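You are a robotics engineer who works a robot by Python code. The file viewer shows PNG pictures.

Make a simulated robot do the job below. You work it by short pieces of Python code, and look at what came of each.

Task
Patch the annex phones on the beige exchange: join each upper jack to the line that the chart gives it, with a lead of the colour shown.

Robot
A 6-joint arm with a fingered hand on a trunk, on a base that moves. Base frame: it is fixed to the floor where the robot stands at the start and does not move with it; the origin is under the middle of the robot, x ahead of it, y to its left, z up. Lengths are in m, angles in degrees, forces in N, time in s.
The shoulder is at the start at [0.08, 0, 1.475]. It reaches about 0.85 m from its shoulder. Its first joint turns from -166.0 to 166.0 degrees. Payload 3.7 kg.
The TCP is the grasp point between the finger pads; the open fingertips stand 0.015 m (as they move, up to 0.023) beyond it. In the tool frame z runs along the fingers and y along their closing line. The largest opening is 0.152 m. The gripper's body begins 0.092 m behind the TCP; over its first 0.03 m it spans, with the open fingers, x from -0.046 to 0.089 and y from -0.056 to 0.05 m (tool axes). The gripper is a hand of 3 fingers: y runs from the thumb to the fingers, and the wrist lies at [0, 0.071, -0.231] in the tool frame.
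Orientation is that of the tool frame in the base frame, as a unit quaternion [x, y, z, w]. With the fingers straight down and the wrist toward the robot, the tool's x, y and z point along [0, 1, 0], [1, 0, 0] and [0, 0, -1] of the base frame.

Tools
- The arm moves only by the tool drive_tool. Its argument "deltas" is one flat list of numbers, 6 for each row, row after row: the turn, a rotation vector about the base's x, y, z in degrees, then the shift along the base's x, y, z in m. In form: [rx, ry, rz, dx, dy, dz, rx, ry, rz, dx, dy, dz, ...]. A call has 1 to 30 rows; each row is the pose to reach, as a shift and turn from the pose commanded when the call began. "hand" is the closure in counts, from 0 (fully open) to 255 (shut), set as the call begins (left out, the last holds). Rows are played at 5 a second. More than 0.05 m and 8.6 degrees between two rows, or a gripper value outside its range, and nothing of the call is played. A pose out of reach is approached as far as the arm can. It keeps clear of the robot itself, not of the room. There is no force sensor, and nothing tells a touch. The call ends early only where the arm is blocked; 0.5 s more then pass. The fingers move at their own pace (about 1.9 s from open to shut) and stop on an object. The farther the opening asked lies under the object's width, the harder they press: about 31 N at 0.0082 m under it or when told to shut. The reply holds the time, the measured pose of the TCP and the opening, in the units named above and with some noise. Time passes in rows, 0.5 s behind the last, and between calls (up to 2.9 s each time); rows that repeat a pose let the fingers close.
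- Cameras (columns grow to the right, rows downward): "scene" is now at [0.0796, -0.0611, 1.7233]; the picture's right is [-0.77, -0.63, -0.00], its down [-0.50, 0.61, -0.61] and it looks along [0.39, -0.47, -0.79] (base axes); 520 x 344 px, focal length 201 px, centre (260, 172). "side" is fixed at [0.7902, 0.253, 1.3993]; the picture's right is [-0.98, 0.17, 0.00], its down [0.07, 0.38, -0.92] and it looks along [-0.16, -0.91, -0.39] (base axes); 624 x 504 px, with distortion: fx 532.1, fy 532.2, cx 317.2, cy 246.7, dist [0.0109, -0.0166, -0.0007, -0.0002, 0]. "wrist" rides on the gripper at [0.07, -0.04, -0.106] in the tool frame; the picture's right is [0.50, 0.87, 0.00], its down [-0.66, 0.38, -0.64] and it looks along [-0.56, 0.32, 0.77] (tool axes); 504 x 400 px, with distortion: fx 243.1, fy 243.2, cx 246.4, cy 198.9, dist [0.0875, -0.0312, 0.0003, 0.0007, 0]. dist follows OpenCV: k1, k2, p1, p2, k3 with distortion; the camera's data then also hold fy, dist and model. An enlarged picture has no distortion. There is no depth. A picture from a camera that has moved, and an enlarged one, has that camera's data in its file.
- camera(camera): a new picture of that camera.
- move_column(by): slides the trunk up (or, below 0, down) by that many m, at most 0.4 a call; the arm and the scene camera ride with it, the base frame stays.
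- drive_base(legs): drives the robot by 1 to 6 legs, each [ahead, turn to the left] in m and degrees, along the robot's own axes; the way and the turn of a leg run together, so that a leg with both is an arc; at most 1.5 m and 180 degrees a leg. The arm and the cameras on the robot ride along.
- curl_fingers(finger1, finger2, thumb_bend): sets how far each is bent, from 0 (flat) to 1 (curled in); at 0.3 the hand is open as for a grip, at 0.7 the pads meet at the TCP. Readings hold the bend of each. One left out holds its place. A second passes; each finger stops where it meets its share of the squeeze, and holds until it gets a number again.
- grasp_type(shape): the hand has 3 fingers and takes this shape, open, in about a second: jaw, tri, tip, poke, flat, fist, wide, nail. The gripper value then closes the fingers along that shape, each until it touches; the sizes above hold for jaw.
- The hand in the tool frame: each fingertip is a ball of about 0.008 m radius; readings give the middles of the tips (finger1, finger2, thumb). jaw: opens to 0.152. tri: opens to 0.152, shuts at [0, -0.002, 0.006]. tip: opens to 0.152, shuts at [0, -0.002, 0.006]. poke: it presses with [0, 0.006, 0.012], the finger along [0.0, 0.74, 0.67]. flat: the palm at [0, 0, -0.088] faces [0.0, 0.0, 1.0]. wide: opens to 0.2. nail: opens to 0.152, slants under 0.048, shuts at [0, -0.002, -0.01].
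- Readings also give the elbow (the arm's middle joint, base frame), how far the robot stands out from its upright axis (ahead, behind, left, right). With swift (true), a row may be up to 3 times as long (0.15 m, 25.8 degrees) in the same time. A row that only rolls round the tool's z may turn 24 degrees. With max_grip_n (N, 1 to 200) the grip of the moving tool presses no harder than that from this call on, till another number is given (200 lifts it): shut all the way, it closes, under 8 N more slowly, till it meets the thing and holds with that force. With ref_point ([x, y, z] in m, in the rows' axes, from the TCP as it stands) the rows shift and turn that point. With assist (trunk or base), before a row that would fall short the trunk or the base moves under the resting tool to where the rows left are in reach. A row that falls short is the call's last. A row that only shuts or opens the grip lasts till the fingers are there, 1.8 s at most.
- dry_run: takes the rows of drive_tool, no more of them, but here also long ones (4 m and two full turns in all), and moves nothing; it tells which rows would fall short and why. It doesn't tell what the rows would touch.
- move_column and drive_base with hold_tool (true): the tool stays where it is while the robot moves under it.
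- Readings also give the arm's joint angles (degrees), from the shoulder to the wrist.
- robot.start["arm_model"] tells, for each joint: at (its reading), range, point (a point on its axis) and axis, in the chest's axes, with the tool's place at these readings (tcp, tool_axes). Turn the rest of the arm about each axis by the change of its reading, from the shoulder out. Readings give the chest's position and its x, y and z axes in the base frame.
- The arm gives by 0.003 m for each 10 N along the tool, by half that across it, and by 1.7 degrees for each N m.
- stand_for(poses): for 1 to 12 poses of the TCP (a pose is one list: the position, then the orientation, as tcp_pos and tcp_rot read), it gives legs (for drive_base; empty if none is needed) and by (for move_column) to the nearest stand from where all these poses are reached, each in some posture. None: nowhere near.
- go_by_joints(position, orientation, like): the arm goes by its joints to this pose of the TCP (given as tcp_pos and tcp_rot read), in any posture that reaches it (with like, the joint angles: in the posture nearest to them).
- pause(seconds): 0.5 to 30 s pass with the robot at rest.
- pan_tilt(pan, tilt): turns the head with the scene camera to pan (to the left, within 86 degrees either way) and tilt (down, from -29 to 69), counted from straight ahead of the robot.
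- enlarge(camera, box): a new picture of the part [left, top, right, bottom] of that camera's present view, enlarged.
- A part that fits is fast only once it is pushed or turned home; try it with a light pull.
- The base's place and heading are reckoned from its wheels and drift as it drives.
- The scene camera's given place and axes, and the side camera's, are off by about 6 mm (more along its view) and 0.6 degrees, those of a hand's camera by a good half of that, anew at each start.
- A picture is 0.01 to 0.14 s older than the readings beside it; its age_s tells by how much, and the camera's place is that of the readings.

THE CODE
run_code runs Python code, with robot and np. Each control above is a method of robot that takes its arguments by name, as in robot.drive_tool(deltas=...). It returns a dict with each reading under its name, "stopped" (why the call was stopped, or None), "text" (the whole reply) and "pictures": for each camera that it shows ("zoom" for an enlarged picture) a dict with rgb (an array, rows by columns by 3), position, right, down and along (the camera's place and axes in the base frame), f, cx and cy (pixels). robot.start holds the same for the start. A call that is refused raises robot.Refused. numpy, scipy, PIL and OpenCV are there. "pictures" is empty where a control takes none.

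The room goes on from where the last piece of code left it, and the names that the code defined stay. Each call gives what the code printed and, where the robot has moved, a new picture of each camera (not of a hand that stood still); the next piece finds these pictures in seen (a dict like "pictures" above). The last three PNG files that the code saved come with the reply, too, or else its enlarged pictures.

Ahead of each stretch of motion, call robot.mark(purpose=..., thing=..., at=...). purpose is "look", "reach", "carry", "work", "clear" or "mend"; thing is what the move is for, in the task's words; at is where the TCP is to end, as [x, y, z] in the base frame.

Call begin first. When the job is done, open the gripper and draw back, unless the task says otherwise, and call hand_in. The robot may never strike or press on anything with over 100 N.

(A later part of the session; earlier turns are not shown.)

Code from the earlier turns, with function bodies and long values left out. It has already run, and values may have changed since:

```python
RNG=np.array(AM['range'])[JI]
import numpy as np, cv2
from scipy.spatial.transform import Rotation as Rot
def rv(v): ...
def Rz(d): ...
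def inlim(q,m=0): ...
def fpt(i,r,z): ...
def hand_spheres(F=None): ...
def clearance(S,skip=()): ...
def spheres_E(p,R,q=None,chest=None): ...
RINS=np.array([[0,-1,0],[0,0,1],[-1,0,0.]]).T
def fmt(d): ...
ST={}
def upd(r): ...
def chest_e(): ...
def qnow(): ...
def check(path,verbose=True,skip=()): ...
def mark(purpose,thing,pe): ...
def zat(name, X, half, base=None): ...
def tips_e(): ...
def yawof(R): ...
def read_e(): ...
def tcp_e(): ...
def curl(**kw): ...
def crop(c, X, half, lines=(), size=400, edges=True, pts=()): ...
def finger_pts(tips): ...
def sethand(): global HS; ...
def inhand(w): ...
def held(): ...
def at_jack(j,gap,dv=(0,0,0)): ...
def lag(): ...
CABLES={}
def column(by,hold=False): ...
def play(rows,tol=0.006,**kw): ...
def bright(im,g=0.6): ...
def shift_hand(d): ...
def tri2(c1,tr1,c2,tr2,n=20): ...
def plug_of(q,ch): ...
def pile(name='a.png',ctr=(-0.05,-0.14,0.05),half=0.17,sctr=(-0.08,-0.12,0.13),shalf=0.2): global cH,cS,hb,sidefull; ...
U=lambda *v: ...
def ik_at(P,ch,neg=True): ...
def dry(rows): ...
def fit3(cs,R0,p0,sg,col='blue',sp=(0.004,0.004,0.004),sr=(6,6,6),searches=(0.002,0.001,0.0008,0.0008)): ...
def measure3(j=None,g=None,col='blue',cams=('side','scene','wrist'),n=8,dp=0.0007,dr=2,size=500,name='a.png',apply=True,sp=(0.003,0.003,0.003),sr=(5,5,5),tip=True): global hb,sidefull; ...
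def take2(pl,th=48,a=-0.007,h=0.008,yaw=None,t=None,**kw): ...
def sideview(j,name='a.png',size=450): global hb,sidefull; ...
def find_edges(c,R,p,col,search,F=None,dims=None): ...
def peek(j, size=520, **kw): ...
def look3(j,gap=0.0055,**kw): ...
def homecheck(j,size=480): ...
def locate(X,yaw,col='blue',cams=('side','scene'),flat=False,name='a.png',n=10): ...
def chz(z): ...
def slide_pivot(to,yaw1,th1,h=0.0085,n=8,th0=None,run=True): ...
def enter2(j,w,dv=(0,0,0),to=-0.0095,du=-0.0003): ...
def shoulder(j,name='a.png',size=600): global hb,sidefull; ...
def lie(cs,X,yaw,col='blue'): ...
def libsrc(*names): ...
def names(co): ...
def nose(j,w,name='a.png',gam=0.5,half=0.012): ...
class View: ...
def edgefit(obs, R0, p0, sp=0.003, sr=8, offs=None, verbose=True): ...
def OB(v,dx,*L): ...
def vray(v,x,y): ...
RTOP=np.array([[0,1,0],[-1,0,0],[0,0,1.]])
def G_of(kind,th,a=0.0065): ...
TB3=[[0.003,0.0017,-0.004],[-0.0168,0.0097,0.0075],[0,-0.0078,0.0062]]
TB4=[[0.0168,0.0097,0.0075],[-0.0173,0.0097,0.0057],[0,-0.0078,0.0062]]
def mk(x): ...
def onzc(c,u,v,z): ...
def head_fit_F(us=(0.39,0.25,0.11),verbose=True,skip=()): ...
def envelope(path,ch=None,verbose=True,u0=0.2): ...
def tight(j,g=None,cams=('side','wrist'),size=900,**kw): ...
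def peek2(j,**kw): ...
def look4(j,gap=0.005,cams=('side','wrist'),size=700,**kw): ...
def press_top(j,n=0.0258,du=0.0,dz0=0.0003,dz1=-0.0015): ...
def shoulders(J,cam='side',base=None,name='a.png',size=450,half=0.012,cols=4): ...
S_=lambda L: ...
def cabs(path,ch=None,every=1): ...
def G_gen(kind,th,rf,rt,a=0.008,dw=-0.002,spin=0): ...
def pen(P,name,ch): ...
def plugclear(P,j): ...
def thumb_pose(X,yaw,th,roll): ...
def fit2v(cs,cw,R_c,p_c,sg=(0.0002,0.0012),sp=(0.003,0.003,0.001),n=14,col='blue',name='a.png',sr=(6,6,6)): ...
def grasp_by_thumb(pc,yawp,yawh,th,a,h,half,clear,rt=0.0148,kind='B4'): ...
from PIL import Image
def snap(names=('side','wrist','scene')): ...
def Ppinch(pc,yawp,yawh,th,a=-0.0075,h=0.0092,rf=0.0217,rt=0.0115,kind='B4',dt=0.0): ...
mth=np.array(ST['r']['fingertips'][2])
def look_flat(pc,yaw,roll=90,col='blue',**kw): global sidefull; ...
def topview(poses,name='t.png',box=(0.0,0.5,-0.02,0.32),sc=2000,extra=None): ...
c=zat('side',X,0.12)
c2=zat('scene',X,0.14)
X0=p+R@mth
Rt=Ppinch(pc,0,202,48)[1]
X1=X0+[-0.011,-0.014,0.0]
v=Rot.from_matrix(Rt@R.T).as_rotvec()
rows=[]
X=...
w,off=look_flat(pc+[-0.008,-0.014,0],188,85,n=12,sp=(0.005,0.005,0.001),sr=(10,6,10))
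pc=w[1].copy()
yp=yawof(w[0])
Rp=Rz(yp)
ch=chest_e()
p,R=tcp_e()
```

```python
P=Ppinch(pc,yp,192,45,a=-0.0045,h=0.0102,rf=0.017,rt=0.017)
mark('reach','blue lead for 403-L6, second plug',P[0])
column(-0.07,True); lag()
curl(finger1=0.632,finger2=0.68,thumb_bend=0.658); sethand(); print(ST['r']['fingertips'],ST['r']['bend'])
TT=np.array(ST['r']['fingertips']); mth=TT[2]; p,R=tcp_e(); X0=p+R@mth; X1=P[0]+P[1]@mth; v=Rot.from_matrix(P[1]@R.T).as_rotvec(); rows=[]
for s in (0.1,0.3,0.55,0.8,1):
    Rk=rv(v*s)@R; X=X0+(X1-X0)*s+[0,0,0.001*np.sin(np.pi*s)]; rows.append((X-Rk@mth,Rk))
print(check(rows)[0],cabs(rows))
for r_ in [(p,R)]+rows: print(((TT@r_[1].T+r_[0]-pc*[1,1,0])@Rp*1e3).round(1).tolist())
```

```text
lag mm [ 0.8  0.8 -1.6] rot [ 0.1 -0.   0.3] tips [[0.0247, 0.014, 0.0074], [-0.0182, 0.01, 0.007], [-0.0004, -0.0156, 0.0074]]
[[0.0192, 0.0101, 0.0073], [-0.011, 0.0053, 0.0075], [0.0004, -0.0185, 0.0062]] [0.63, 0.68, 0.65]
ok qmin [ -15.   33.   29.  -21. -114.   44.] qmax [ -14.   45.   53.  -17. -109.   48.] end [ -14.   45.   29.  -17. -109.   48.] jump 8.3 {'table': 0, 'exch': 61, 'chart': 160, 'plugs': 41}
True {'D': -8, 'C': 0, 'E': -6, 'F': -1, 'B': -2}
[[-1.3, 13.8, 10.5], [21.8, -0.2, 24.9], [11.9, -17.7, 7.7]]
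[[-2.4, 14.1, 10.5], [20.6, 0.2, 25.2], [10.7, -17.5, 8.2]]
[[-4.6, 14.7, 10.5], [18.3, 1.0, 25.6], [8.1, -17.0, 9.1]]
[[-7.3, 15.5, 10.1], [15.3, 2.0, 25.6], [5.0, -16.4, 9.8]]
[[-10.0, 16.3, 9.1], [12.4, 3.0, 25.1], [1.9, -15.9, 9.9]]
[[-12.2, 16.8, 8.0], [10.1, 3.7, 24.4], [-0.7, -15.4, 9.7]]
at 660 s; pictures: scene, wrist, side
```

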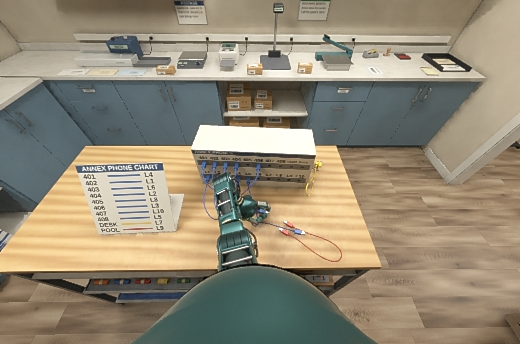

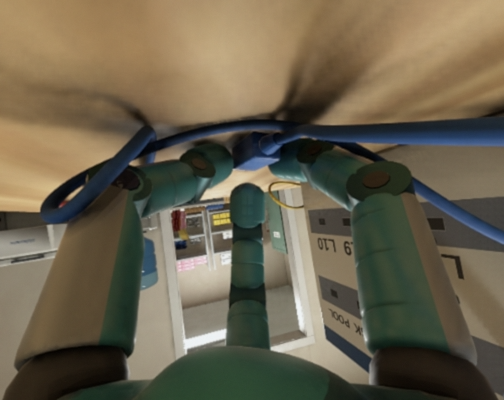

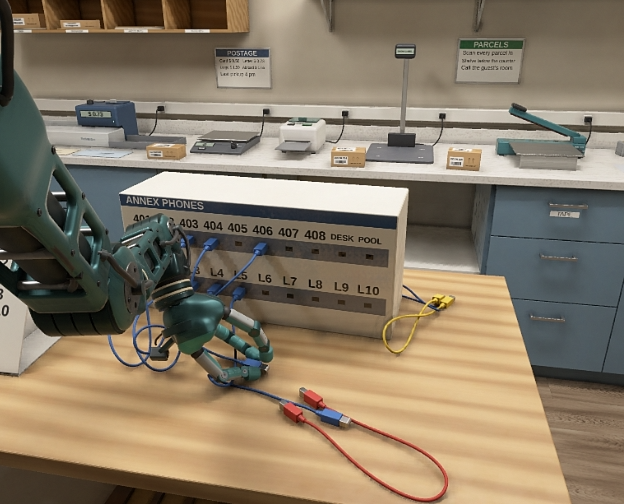

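```python
w,off=look_flat(pc+[0,0.001,0],178,88,n=10,sp=(0.004,0.004,0.001),sr=(10,6,10))
```

```text
score 60.3 [0.1984 0.1373 0.0067] yaw 172.7 tilt [97.9  1.2 -1.3] off [[-0.0, 0.0, -0.0], [0.5, -0.0, 0.2]]
tips (a,t,z) [[-2.0, 15.2, 10.7], [21.5, 1.8, 25.1], [12.1, -15.9, 8.0]]
at 660 s; pictures: a.png
```

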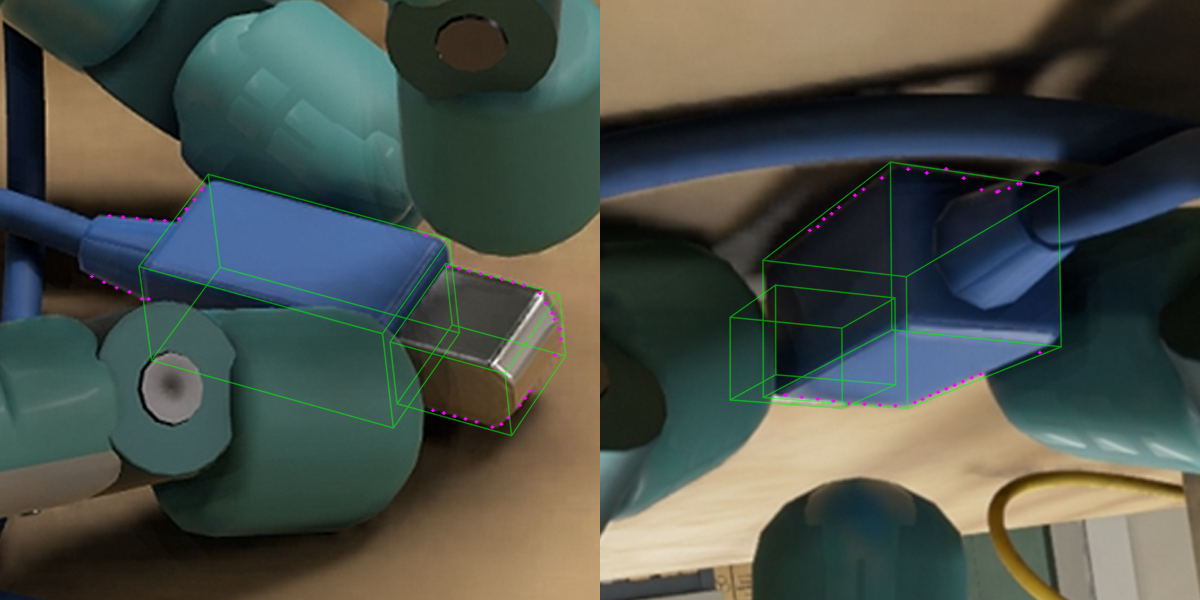

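```python
curl(finger1=0.619); sethand(); TT=np.array(ST['r']['fingertips']); mth=TT[2]
pc=w[1].copy(); yp=173; Rp=Rz(yp)
P=Ppinch(pc,yp,191,45,a=-0.0045,h=0.0098,rf=0.0186,rt=0.0180,dt=-0.0008)
p,R=tcp_e(); X0=p+R@mth; X1=P[0]+P[1]@mth; v=Rot.from_matrix(P[1]@R.T).as_rotvec(); rows=[]
for s in (0.1,0.3,0.55,0.8,1):
    Rk=rv(v*s)@R; X=X0+(X1-X0)*s+[0,0,0.001*np.sin(np.pi*s)]; rows.append((X-Rk@mth,Rk))
ok=check(rows)[0]; print(((TT@rows[-1][1].T+rows[-1][0]-pc*[1,1,0])@Rp*1e3).round(1).tolist())
if ok:
    play(rows); lag(); w,off=look_flat(pc+[0.002,0,0],174,90,n=10,sp=(0.005,0.005,0.001),sr=(10,6,10)); snap(('wrist',))
```

```text
ok qmin [ -15.   33.   29.  -21. -114.   44.] qmax [ -14.   45.   53.  -16. -110.   49.] end [ -14.   45.   29.  -16. -110.   49.] jump 8.1 {'table': 0, 'exch': 61, 'chart': 161, 'plugs': 41}
[[-13.9, 19.5, 7.8], [10.7, 2.7, 24.4], [-0.2, -16.3, 9.7]]
lag mm [-0.4  0.5 -1. ] rot [0.  0.2 0.5] tips [[0.0222, 0.0131, 0.0068], [-0.011, 0.0053, 0.0075], [0.0004, -0.0185, 0.0062]]
score 63.1 [0.2038 0.1363 0.0069] yaw 167.3 tilt [91.2 -1.9  2. ] off [[0.0, 0.0, -0.0], [-1.0, 0.6, 0.9]]
tips (a,t,z) [[-9.2, 17.9, 8.7], [16.9, 3.6, 25.3], [8.0, -16.4, 10.5]]
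at 663 s; pictures: scene, wrist, side, a.png, wrist.png
```

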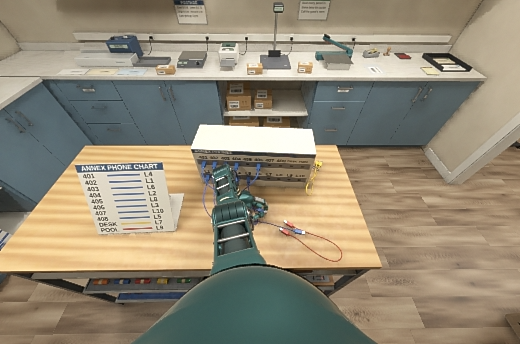

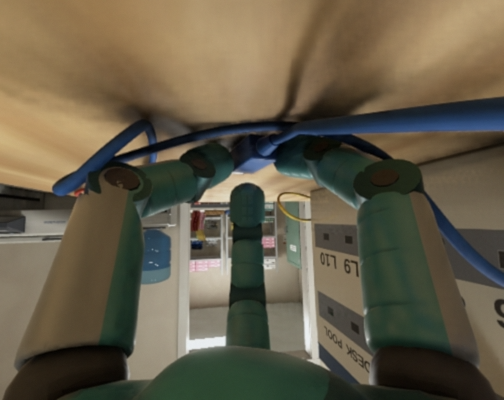

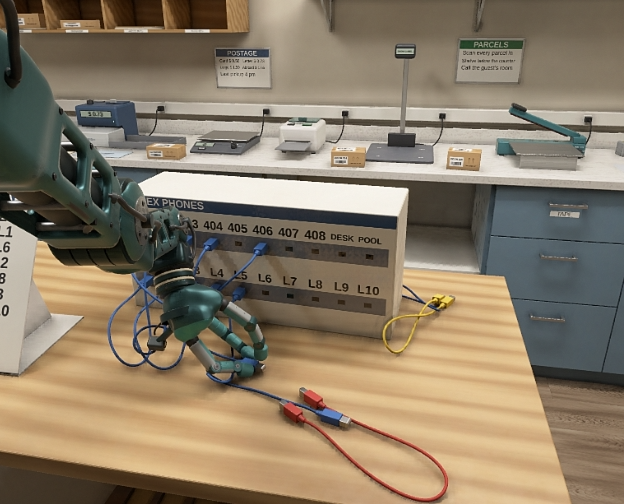

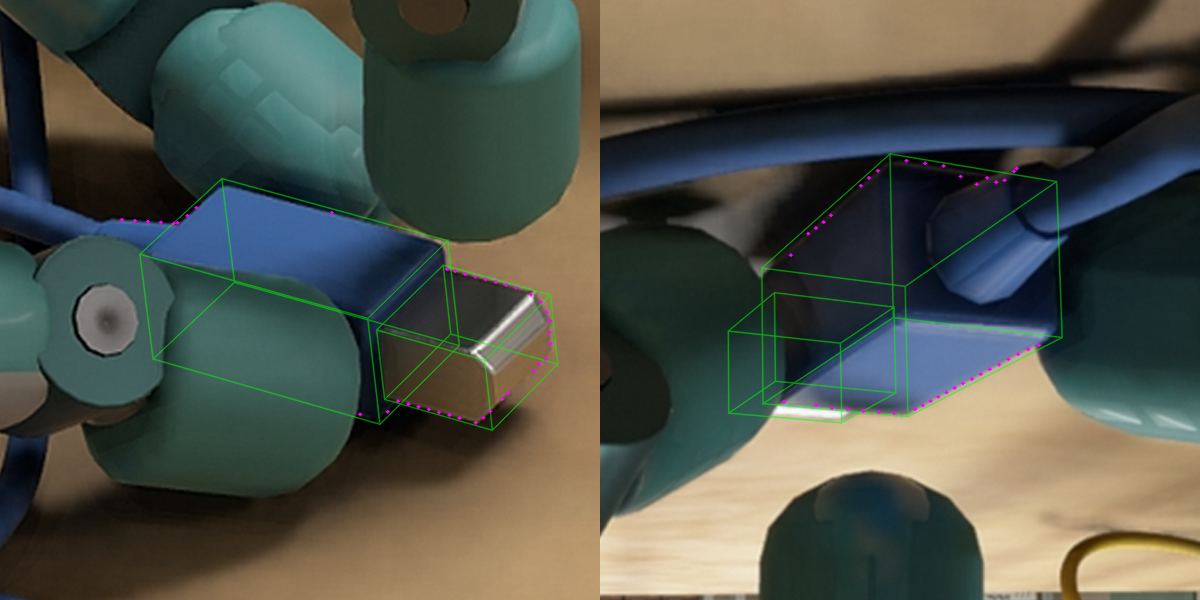

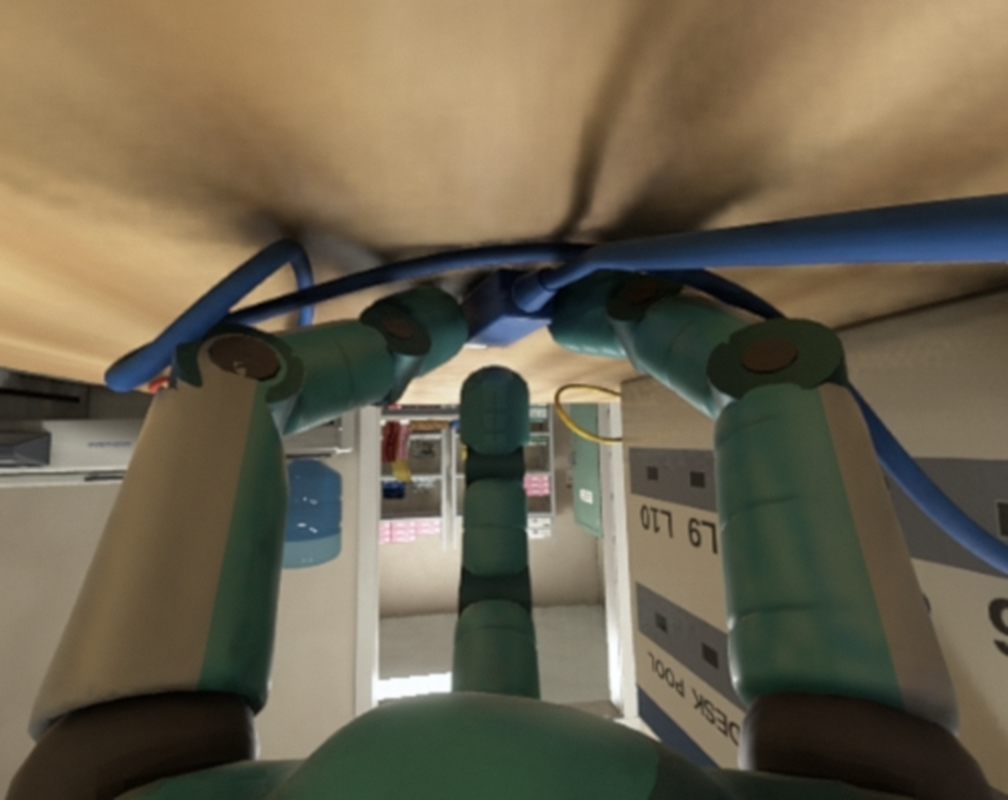

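```python
p,R=tcp_e(); play([(p+[0.0006,-0.0006,-0.001],R)])
curl(finger1=0.74,thumb_bend=0.70); sethand(); T=np.array(ST['r']['fingertips']); print(ST['r']['bend'],T.tolist(),'apart',1e3*np.linalg.norm(T[0]-T[2]))
w,off=look_flat(w[1]+[0,-0.001,0.002],175,80,n=14,sp=(0.005,0.005,0.003),sr=(15,10,12)); snap(('wrist',))
```

```text
[0.62, 0.68, 0.7] [[0.0194, 0.0104, 0.0092], [-0.011, 0.0053, 0.0075], [0.0001, -0.0072, 0.0065]] apart 26.25909366295798
score 40.6 [0.2034 0.1314 0.0095] yaw -172.5 tilt [67.3 -3.8  2.5] off [[0.0, 0.0, -0.0], [-0.6, -0.2, 1.2]]
tips (a,t,z) [[-1.6, 13.0, 7.1], [15.3, -5.8, 24.7], [3.7, -11.7, 14.1]]
at 664 s; pictures: scene, wrist, side, a.png, wrist.png
```

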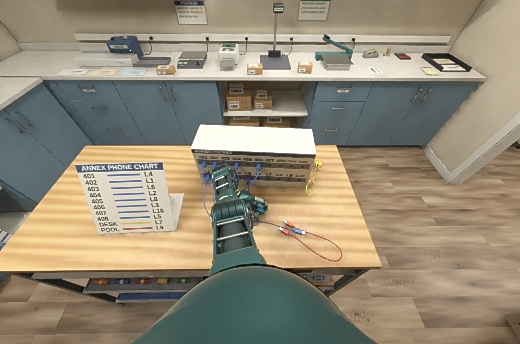

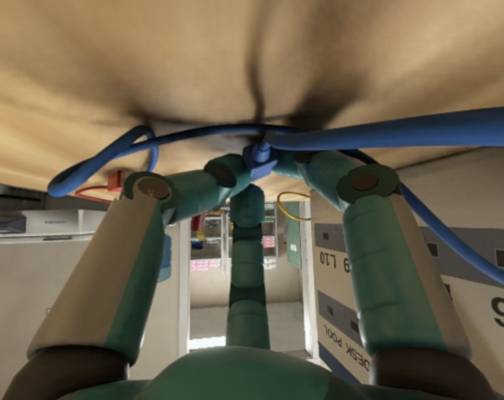

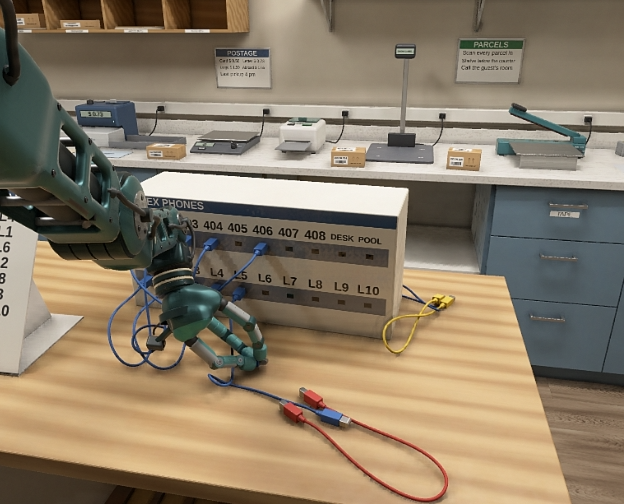

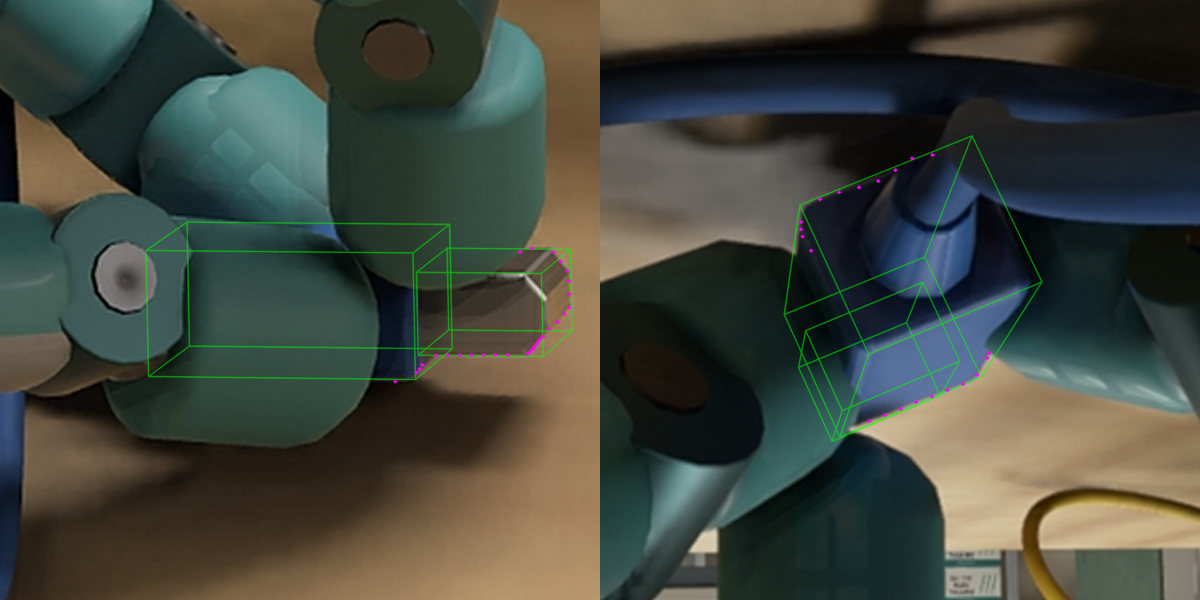

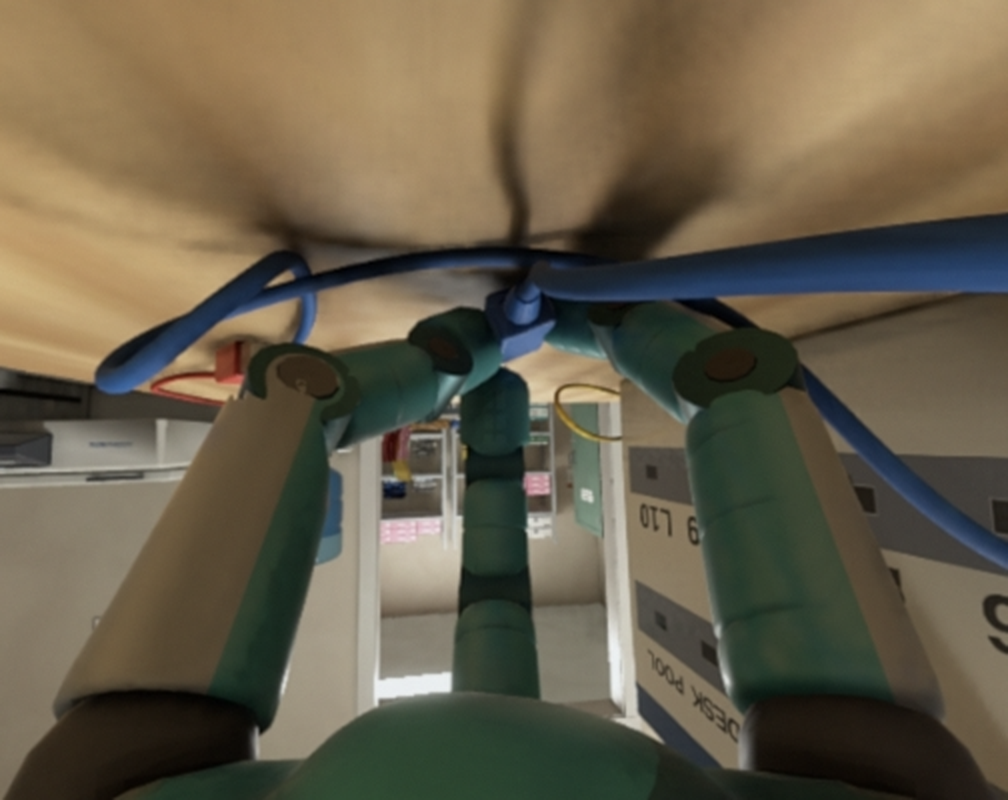

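```python
inhand(w); p,R=tcp_e()
rows=[(p+d,Rz(a_)@R) for d,a_ in (([-0.004,0.001,0.003],0.5),([-0.016,0.004,0.006],2),([-0.036,0.006,0.009],3),([-0.06,0.006,0.012],3),([-0.08,0.004,0.013],2),([-0.092,0.002,0.013],1))]
print(check(rows)[0],cabs(rows))
mark('mend','blue lead for 403-L6, second plug',rows[-1][0]); play(rows); lag()
def views2(X,half=0.14,g=0.8):
    c=zat('side',X,half); Image.fromarray(bright(c.rgb,g)).resize((1300,int(1300*c.rgb.shape[0]/c.rgb.shape[1])),Image.LANCZOS).save('a.png')
    c2=zat('scene',X,half*1.15); Image.fromarray(bright(c2.rgb,g)).resize((1200,int(1200*c2.rgb.shape[0]/c2.rgb.shape[1])),Image.LANCZOS).save('b.png'); return c,c2
c1,c2=views2(np.array([0.26,0.13,0.06]),0.14); snap(('wrist',))
```

```text
LIMIT qmin [ -14.   35.   32.  -24. -119.   34.] qmax [  -4.   44.   52.  -17. -111.   48.] end [  -4.   36.   50.  -24. -117.   34.] jump 9.4 {'table': 1, 'exch': 62, 'chart': 164, 'plugs': 44}
False {'D': -7, 'C': 0, 'E': -8, 'F': 1, 'B': -5}
off target [ 0.0753  0.001  -0.0099] 1.38
Traceback (most recent call last):
  File "code417", line 4, in <module>
    mark('mend','blue lead for 403-L6, second plug',rows[-1][0]); play(rows); lag()
                                                                  ~~~~^^^^^^
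  File "code70", line 15, in play
    if r['stopped'] or np.linalg.norm(err)>0.014: raise RuntimeError('off target')
                                                  ^^^^^^^^^^^^^^^^^^^^^^^^^^^^^^^^
RuntimeError: off target
at 666 s; pictures: scene, wrist, side
```

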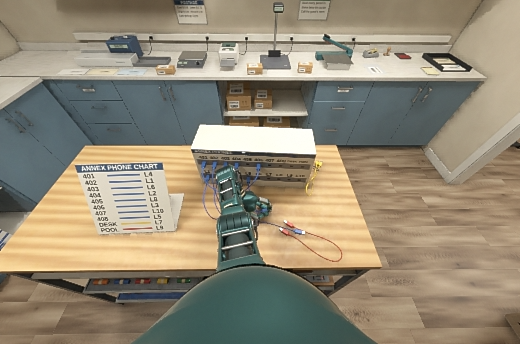

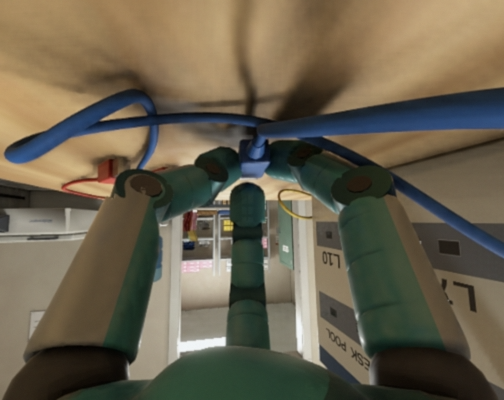

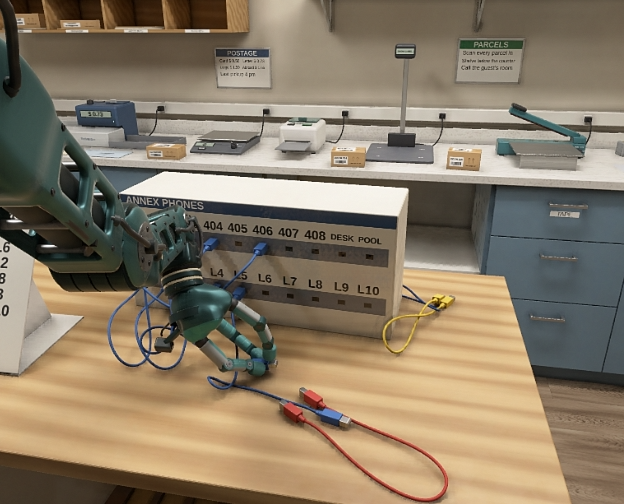

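```python
print(ST['r']['text'][:900]); print(RNG); print(qnow()); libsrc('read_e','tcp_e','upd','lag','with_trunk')
ST['cmd']=read_e()
T=np.array(ST['r']['fingertips']); print(ST['r']['bend'],T.tolist(),'apart',1e3*np.linalg.norm(T[0]-T[2]))
Rh,ph=held(); w,off=look_flat(ph,yawof(Rh),82,n=14,sp=(0.004,0.004,0.004),sr=(15,10,12))
```

```text
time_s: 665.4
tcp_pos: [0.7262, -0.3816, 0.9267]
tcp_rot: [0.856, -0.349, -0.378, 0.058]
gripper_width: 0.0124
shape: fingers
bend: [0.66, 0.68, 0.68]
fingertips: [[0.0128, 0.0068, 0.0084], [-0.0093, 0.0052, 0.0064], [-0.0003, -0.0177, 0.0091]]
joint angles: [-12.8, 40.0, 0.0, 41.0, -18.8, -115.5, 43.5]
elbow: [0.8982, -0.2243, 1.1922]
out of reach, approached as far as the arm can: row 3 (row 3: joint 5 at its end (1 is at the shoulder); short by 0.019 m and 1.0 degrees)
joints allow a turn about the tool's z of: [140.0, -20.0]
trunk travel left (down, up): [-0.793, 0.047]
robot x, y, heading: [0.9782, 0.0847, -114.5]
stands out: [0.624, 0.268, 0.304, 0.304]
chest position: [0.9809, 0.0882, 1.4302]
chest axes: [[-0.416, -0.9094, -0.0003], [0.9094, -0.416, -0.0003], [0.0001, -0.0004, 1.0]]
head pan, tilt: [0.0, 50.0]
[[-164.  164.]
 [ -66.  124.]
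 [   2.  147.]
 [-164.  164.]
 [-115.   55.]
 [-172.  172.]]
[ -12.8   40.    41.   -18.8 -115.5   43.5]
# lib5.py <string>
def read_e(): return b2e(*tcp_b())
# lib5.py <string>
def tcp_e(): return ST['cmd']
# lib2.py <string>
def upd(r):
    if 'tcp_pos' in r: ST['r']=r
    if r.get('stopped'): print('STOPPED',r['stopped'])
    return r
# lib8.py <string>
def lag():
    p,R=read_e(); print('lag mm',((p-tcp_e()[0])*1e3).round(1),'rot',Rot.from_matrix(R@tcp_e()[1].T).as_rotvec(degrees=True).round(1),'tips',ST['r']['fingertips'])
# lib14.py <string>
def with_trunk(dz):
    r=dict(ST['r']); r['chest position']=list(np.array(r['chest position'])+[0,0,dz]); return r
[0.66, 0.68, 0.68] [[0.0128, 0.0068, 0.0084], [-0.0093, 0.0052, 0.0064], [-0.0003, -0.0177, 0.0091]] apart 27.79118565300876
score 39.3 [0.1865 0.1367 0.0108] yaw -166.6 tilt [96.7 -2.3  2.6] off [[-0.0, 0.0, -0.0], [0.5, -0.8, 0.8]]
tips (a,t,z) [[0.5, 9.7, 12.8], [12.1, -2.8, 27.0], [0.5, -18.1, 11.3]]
at 666 s; pictures: a.png
```

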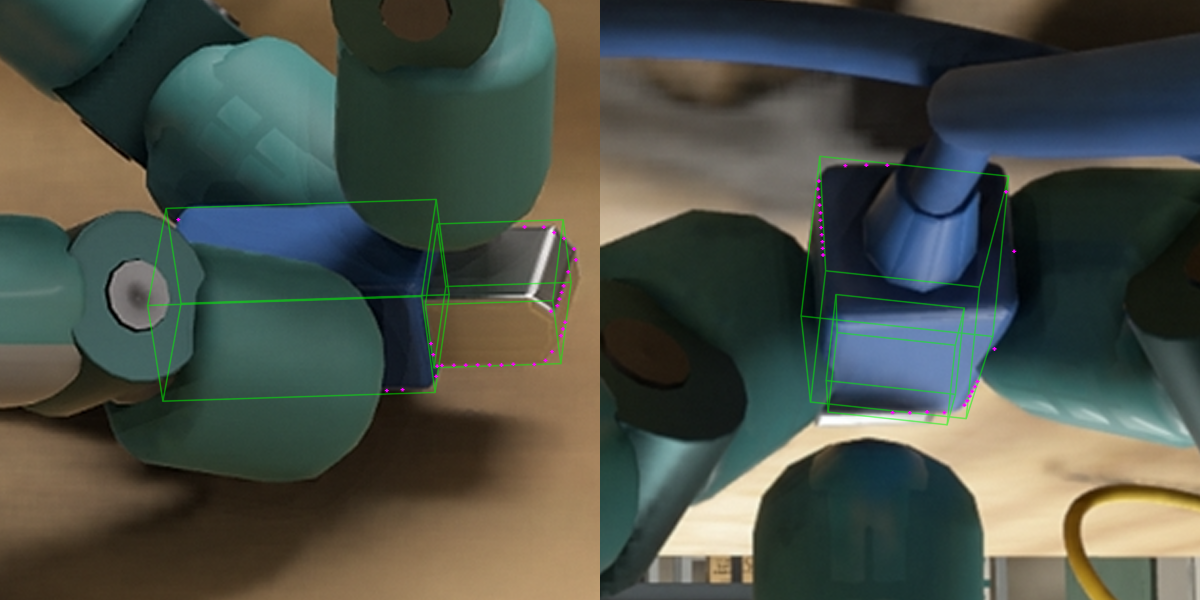

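```python
print(tips_e()); m_=tips_e()[[0,2]].mean(0)
w,off=look_flat(m_+[0.001,0,-0.001],188,90,n=20,sp=(0.003,0.002,0.002),sr=(10,8,8),sg=(0.0002,0.0007))
r=robot.pause(seconds=0.5) if False else None
```

```text
[[0.1877 0.1279 0.012 ]
 [0.1735 0.1374 0.0262]
 [0.1813 0.1549 0.0105]]
score 35.7 [0.1863 0.1374 0.011 ] yaw -166.4 tilt [97.2 -2.9  3.3] off [[-0.0, 0.0, -0.1], [0.4, -0.2, 0.9]]
tips (a,t,z) [[0.5, 9.7, 12.9], [12.1, -2.8, 27.1], [0.4, -18.0, 11.4]]
at 666 s; pictures: a.png
```

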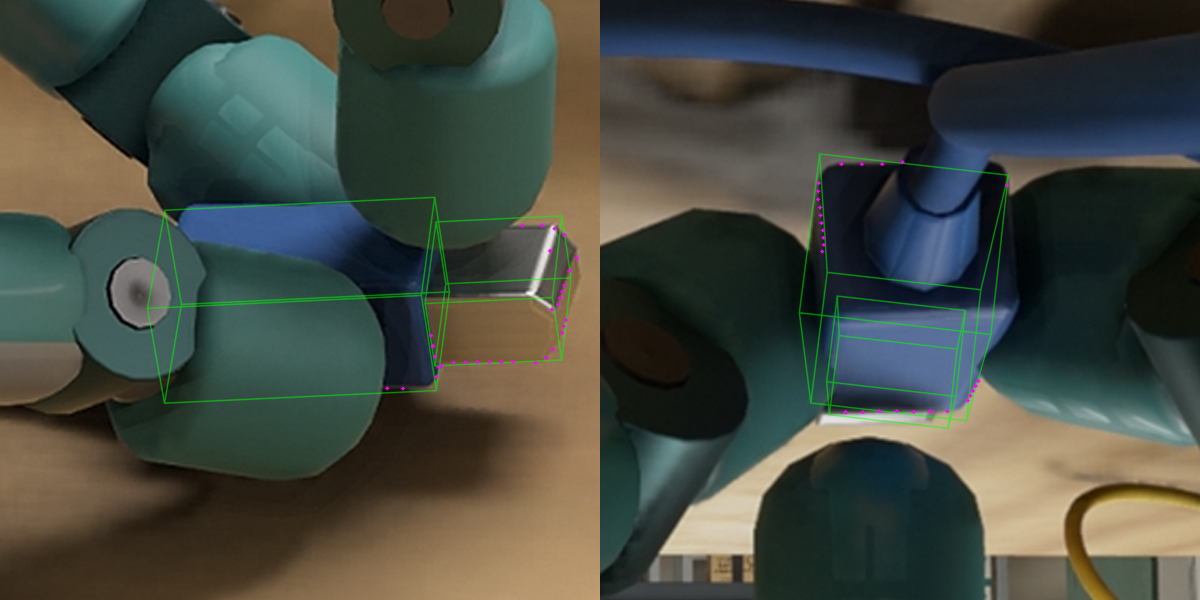

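```python
r=robot.camera(camera='wrist'); print([k for k in r if k!='pictures']); print(r.get('fingertips'),r.get('bend'))
cw=zat('wrist',m_,0.035); Image.fromarray(bright(crop(cw,m_,0.03,size=1000,edges=False,pts=list(tips_e())),0.55)).save('a.png')
```

```text
['stopped', 'text', 'taken']
None None
at 666 s; pictures: a.png
```

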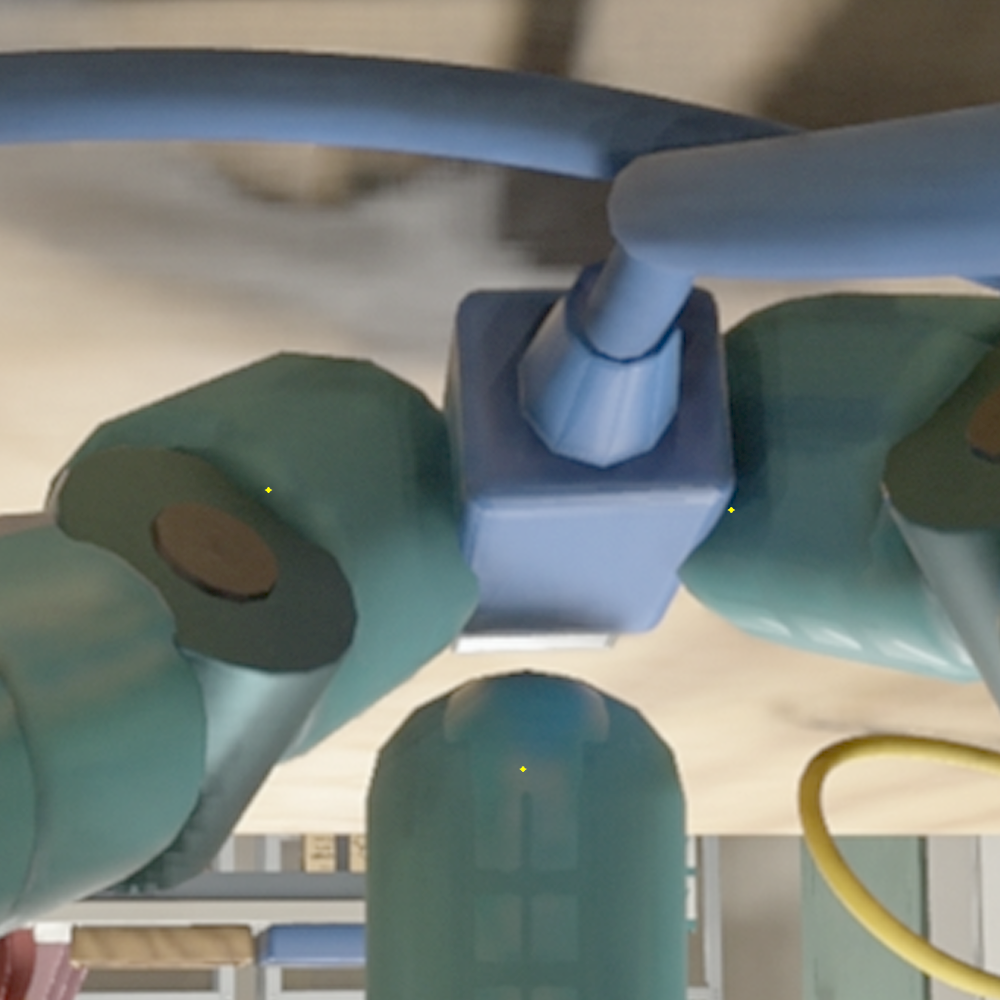

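```python
for k in range(2):
    r=upd(robot.pause(seconds=0.5)); T=np.array(r['fingertips']); print(r['bend'],T.tolist(),round(1e3*np.linalg.norm(T[0]-T[2]),1))
ST['cmd']=read_e(); sethand()
cw=zat('wrist',m_,0.035); Image.fromarray(bright(crop(cw,m_,0.03,size=800,edges=False,pts=list(tips_e())),0.55)).save('a.png')
```

```text
[0.61, 0.68, 0.72] [[0.0199, 0.0126, 0.0101], [-0.0109, 0.0058, 0.0054], [-0.0001, -0.0035, 0.0039]] 26.4
[0.69, 0.68, 0.69] [[0.0091, 0.0047, 0.0063], [-0.0109, 0.0058, 0.0054], [-0.0005, -0.0118, 0.0082]] 19.2
at 667 s; pictures: scene, wrist, side, a.png
```

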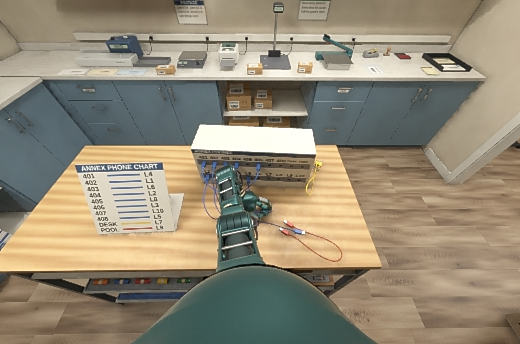

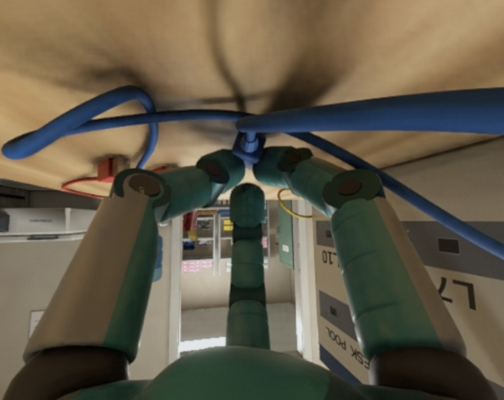

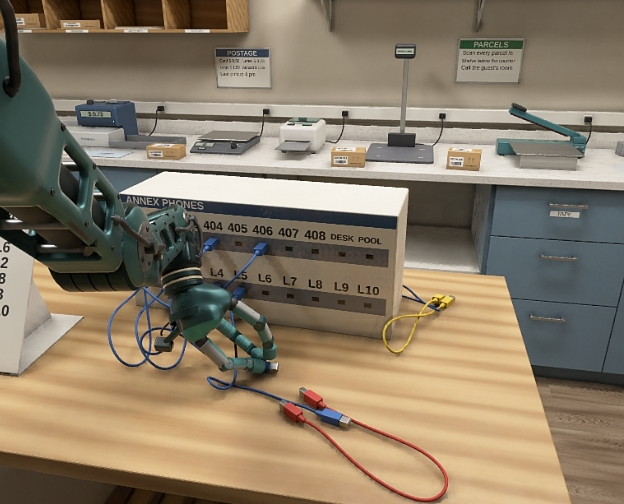

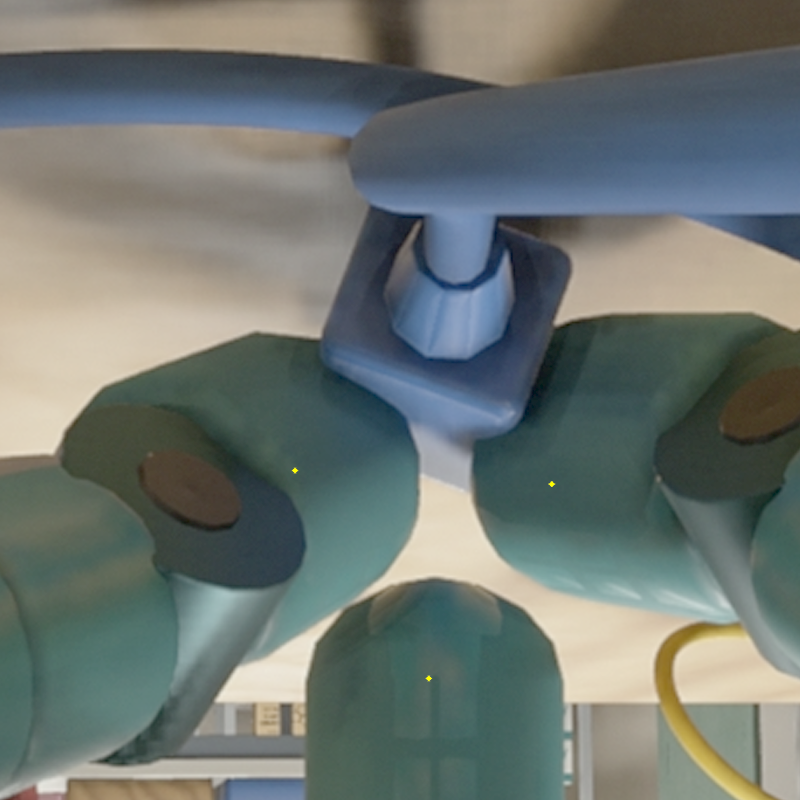

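```python
ST['RI']=RINS; G1=ST['G']; TT1=np.array([[0.0194,0.0104,0.0092],[-0.011,0.0053,0.0075],[0.0001,-0.0072,0.0065]])
HS=hand_spheres(finger_pts(TT1))
def evalG(G,j,gap,zs=(0.42,0.46,0.50,0.54,0.575)):
    g0=ST['G']; ST['G']=G; P=at_jack(j,gap); ST['G']=g0; ok=[]
    for z in zs:
        q=ik_at(P,chz(z)); ok.append(None if q is None else (q.round().tolist() if inlim(q) else 'lim'))
    return P,ok
G2=(G1[0],G1[1]+G1[0][:,0]*0.005)
for gap in (0.004,-0.007):
    P,ok=evalG(G2,'L6',gap); print(gap,ok); print(plugclear(P,'406'),plugclear(P,'L5'),cabs([P]),fmt(clearance(spheres_E(*P,None,chest_e()))),'cam',(P[0]+P[1]@[0.07,-0.04,-0.106]).round(3),'palm',(P[0]+P[1]@[0,0,-0.11]).round(3))
sethand()
w,off=look_flat(np.array([0.186,0.139,0.008]),192,112,n=14,sp=(0.004,0.004,0.002),sr=(15,8,10))
```

```text
0.004 [[5.0, 30.0, 96.0, -10.0, -109.0, -54.0], [5.0, 27.0, 92.0, -9.0, -102.0, -53.0], [5.0, 25.0, 87.0, -9.0, -94.0, -52.0], [5.0, 24.0, 80.0, -9.0, -87.0, -50.0], [5.0, 24.0, 73.0, -9.0, -79.0, -49.0]]
(21, 18) (19, 11) {'D': 9, 'C': 54, 'E': 15, 'F': 67, 'B': 59} {'table': 51, 'exch': 10, 'chart': 309, 'plugs': 15} cam [0.196 0.164 0.092] palm [0.177 0.105 0.144]
-0.007 [[5.0, 32.0, 93.0, -10.0, -108.0, -54.0], [5.0, 29.0, 89.0, -9.0, -101.0, -52.0], [5.0, 27.0, 83.0, -9.0, -93.0, -51.0], [5.0, 26.0, 77.0, -9.0, -85.0, -50.0], [5.0, 26.0, 69.0, -9.0, -78.0, -49.0]]
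(21, 17) (15, 10) {'D': 8, 'C': 55, 'E': 16, 'F': 67, 'B': 63} {'table': 51, 'exch': -1, 'chart': 312, 'plugs': 12} cam [0.196 0.153 0.092] palm [0.177 0.094 0.144]
score 50.8 [0.1839 0.1381 0.0073] yaw -166.2 tilt [111.4   2.2  -3.2] off [[0.0, -0.0, -0.0], [-0.7, 0.2, 0.4]]
tips (a,t,z) [[-2.0, 7.8, 18.4], [9.9, -1.5, 31.6], [-0.7, -11.3, 16.9]]
at 667 s; pictures: a.png
```

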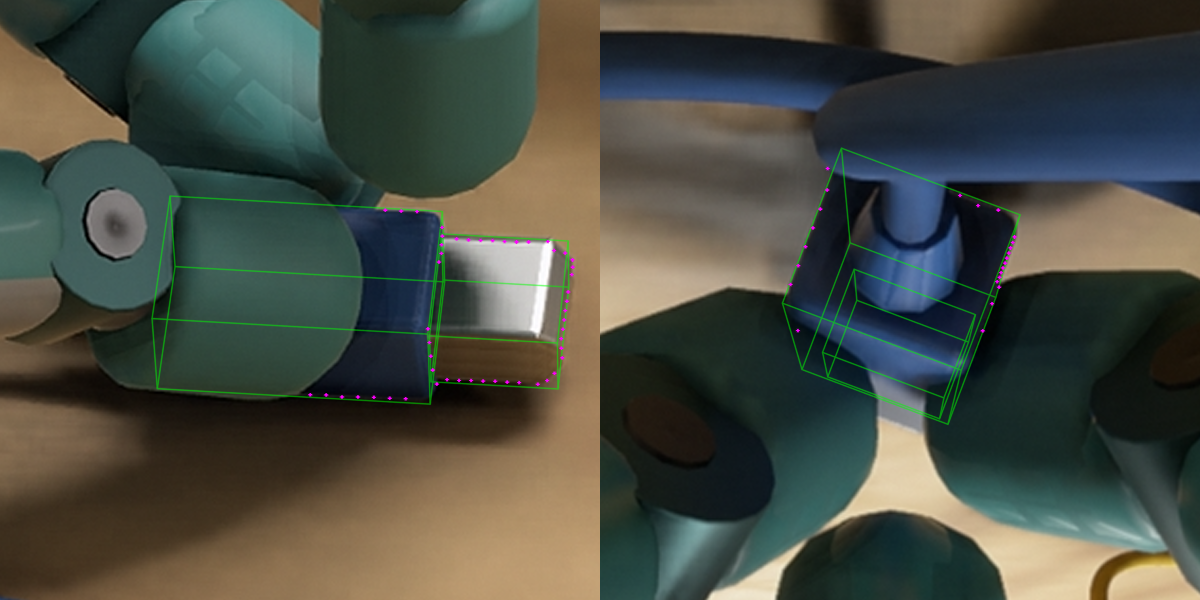

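```python
mark('mend','blue lead for 403-L6, second plug',tcp_e()[0])
curl(finger1=0.625,thumb_bend=0.645); sethand(); print(ST['r']['bend'],ST['r']['fingertips'])
w,off=look_flat(np.array([0.192,0.139,0.0065]),176,90,n=16,sp=(0.008,0.005,0.001),sr=(10,4,14)); snap(('wrist',))
```

```text
[0.62, 0.68, 0.64] [[0.0209, 0.0124, 0.0076], [-0.0109, 0.0058, 0.0054], [0.0002, -0.0198, 0.0069]]
score 64.3 [0.1894 0.1403 0.0049] yaw 171.8 tilt [89.6  1.  -1. ] off [[0.0, -0.0, 0.0], [-0.9, -0.5, -1.1]]
tips (a,t,z) [[-7.5, 20.5, 11.7], [15.0, 6.0, 30.1], [7.4, -14.7, 13.0]]
at 668 s; pictures: scene, wrist, side, a.png, wrist.png
```

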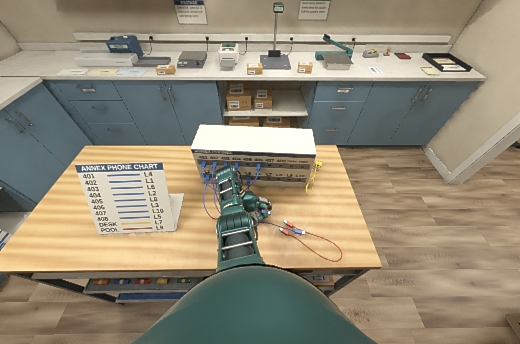

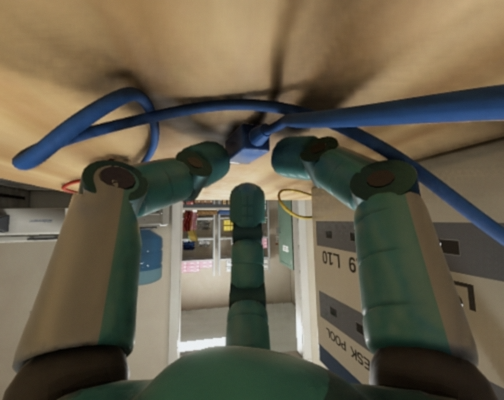

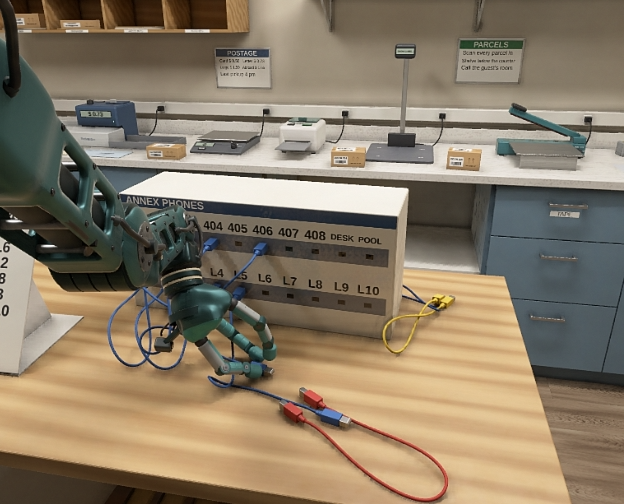

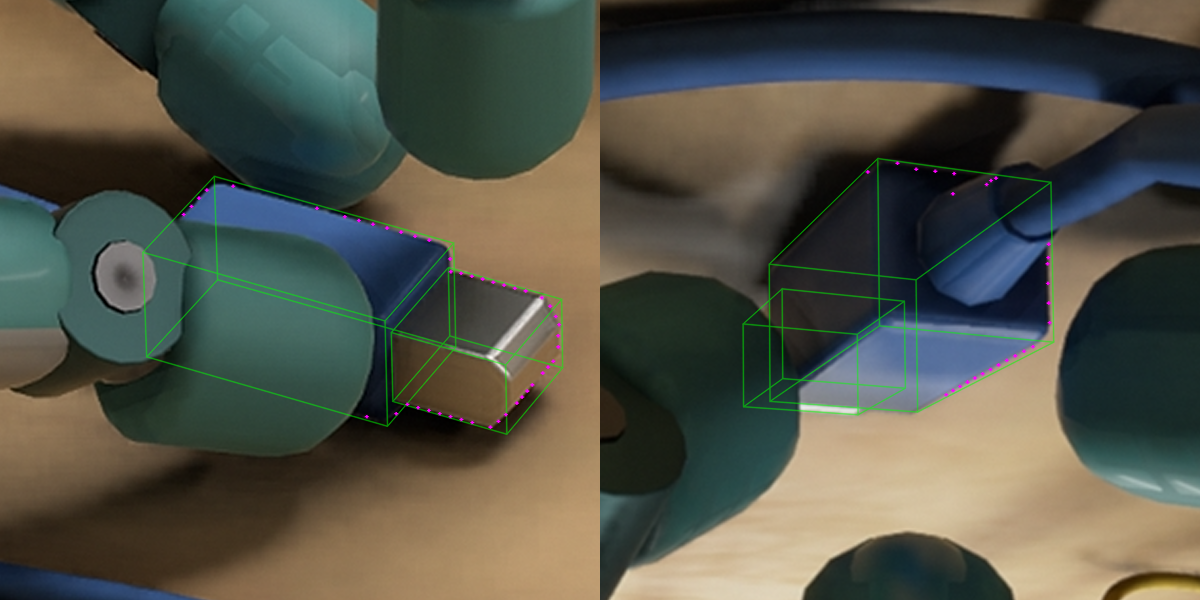

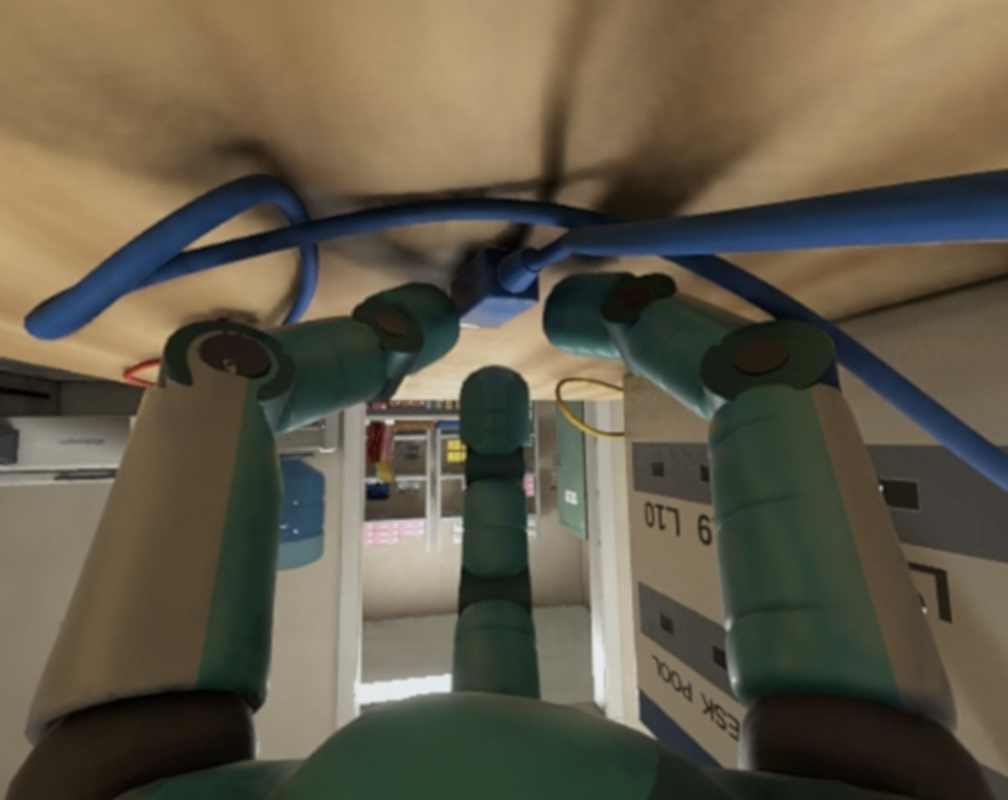

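```python
TT=np.array(ST['r']['fingertips']); mth=TT[2]; dz=0.00625-w[1][2]
pc=w[1]+[0,0,dz]; yp=yawof(w[0]); Rp=Rz(yp); o_=off+[0,0,dz]; print('hand offset',o_)
shift_hand(o_)
Rt=Ppinch(pc,yp,197,46,rf=0.0197,rt=0.0185)[1]
p,R=tcp_e(); X0=p+R@mth; X1=pc*[1,1,0]+Rp@[-0.003,-0.0172,0.0092]; v=Rot.from_matrix(Rt@R.T).as_rotvec(); rows=[]; tv=Rp@[0,-1,0]
for s,sz,o in ((0.05,0,0.002),(0.35,0.1,0.002),(0.7,0.4,0.001),(0.95,0.8,0),(1,1,0)):
    Rk=rv(v*s)@R; X=X0+(X1-X0)*[s,s,sz]+tv*o; rows.append((X-Rk@mth,Rk))
ok=check(rows)[0]; print(((TT@rows[-1][1].T+rows[-1][0]-pc*[1,1,0])@Rp*1e3).round(1).tolist())
if ok:
    mark('reach','blue lead for 403-L6, second plug',rows[-1][0]); play(rows); lag(); w,off=look_flat(pc+[0.003,0,0],172,90,n=12,sp=(0.005,0.005,0.001),sr=(10,6,10)); snap(('wrist',))
```

```text
hand offset [-0.0009 -0.0005  0.0002]
LIMIT qmin [ -15.   38.   43.  -21. -117.   42.] qmax [ -13.   39.   45.  -19. -115.   43.] end [ -15.   38.   44.  -21. -115.   42.] jump 2.2 {'table': 0, 'exch': 69, 'chart': 159, 'plugs': 51}
[[-20.0, 17.1, 8.4], [3.2, 3.6, 26.8], [-3.0, -17.2, 9.2]]
at 668 s; pictures: none, as the robot has not moved
```

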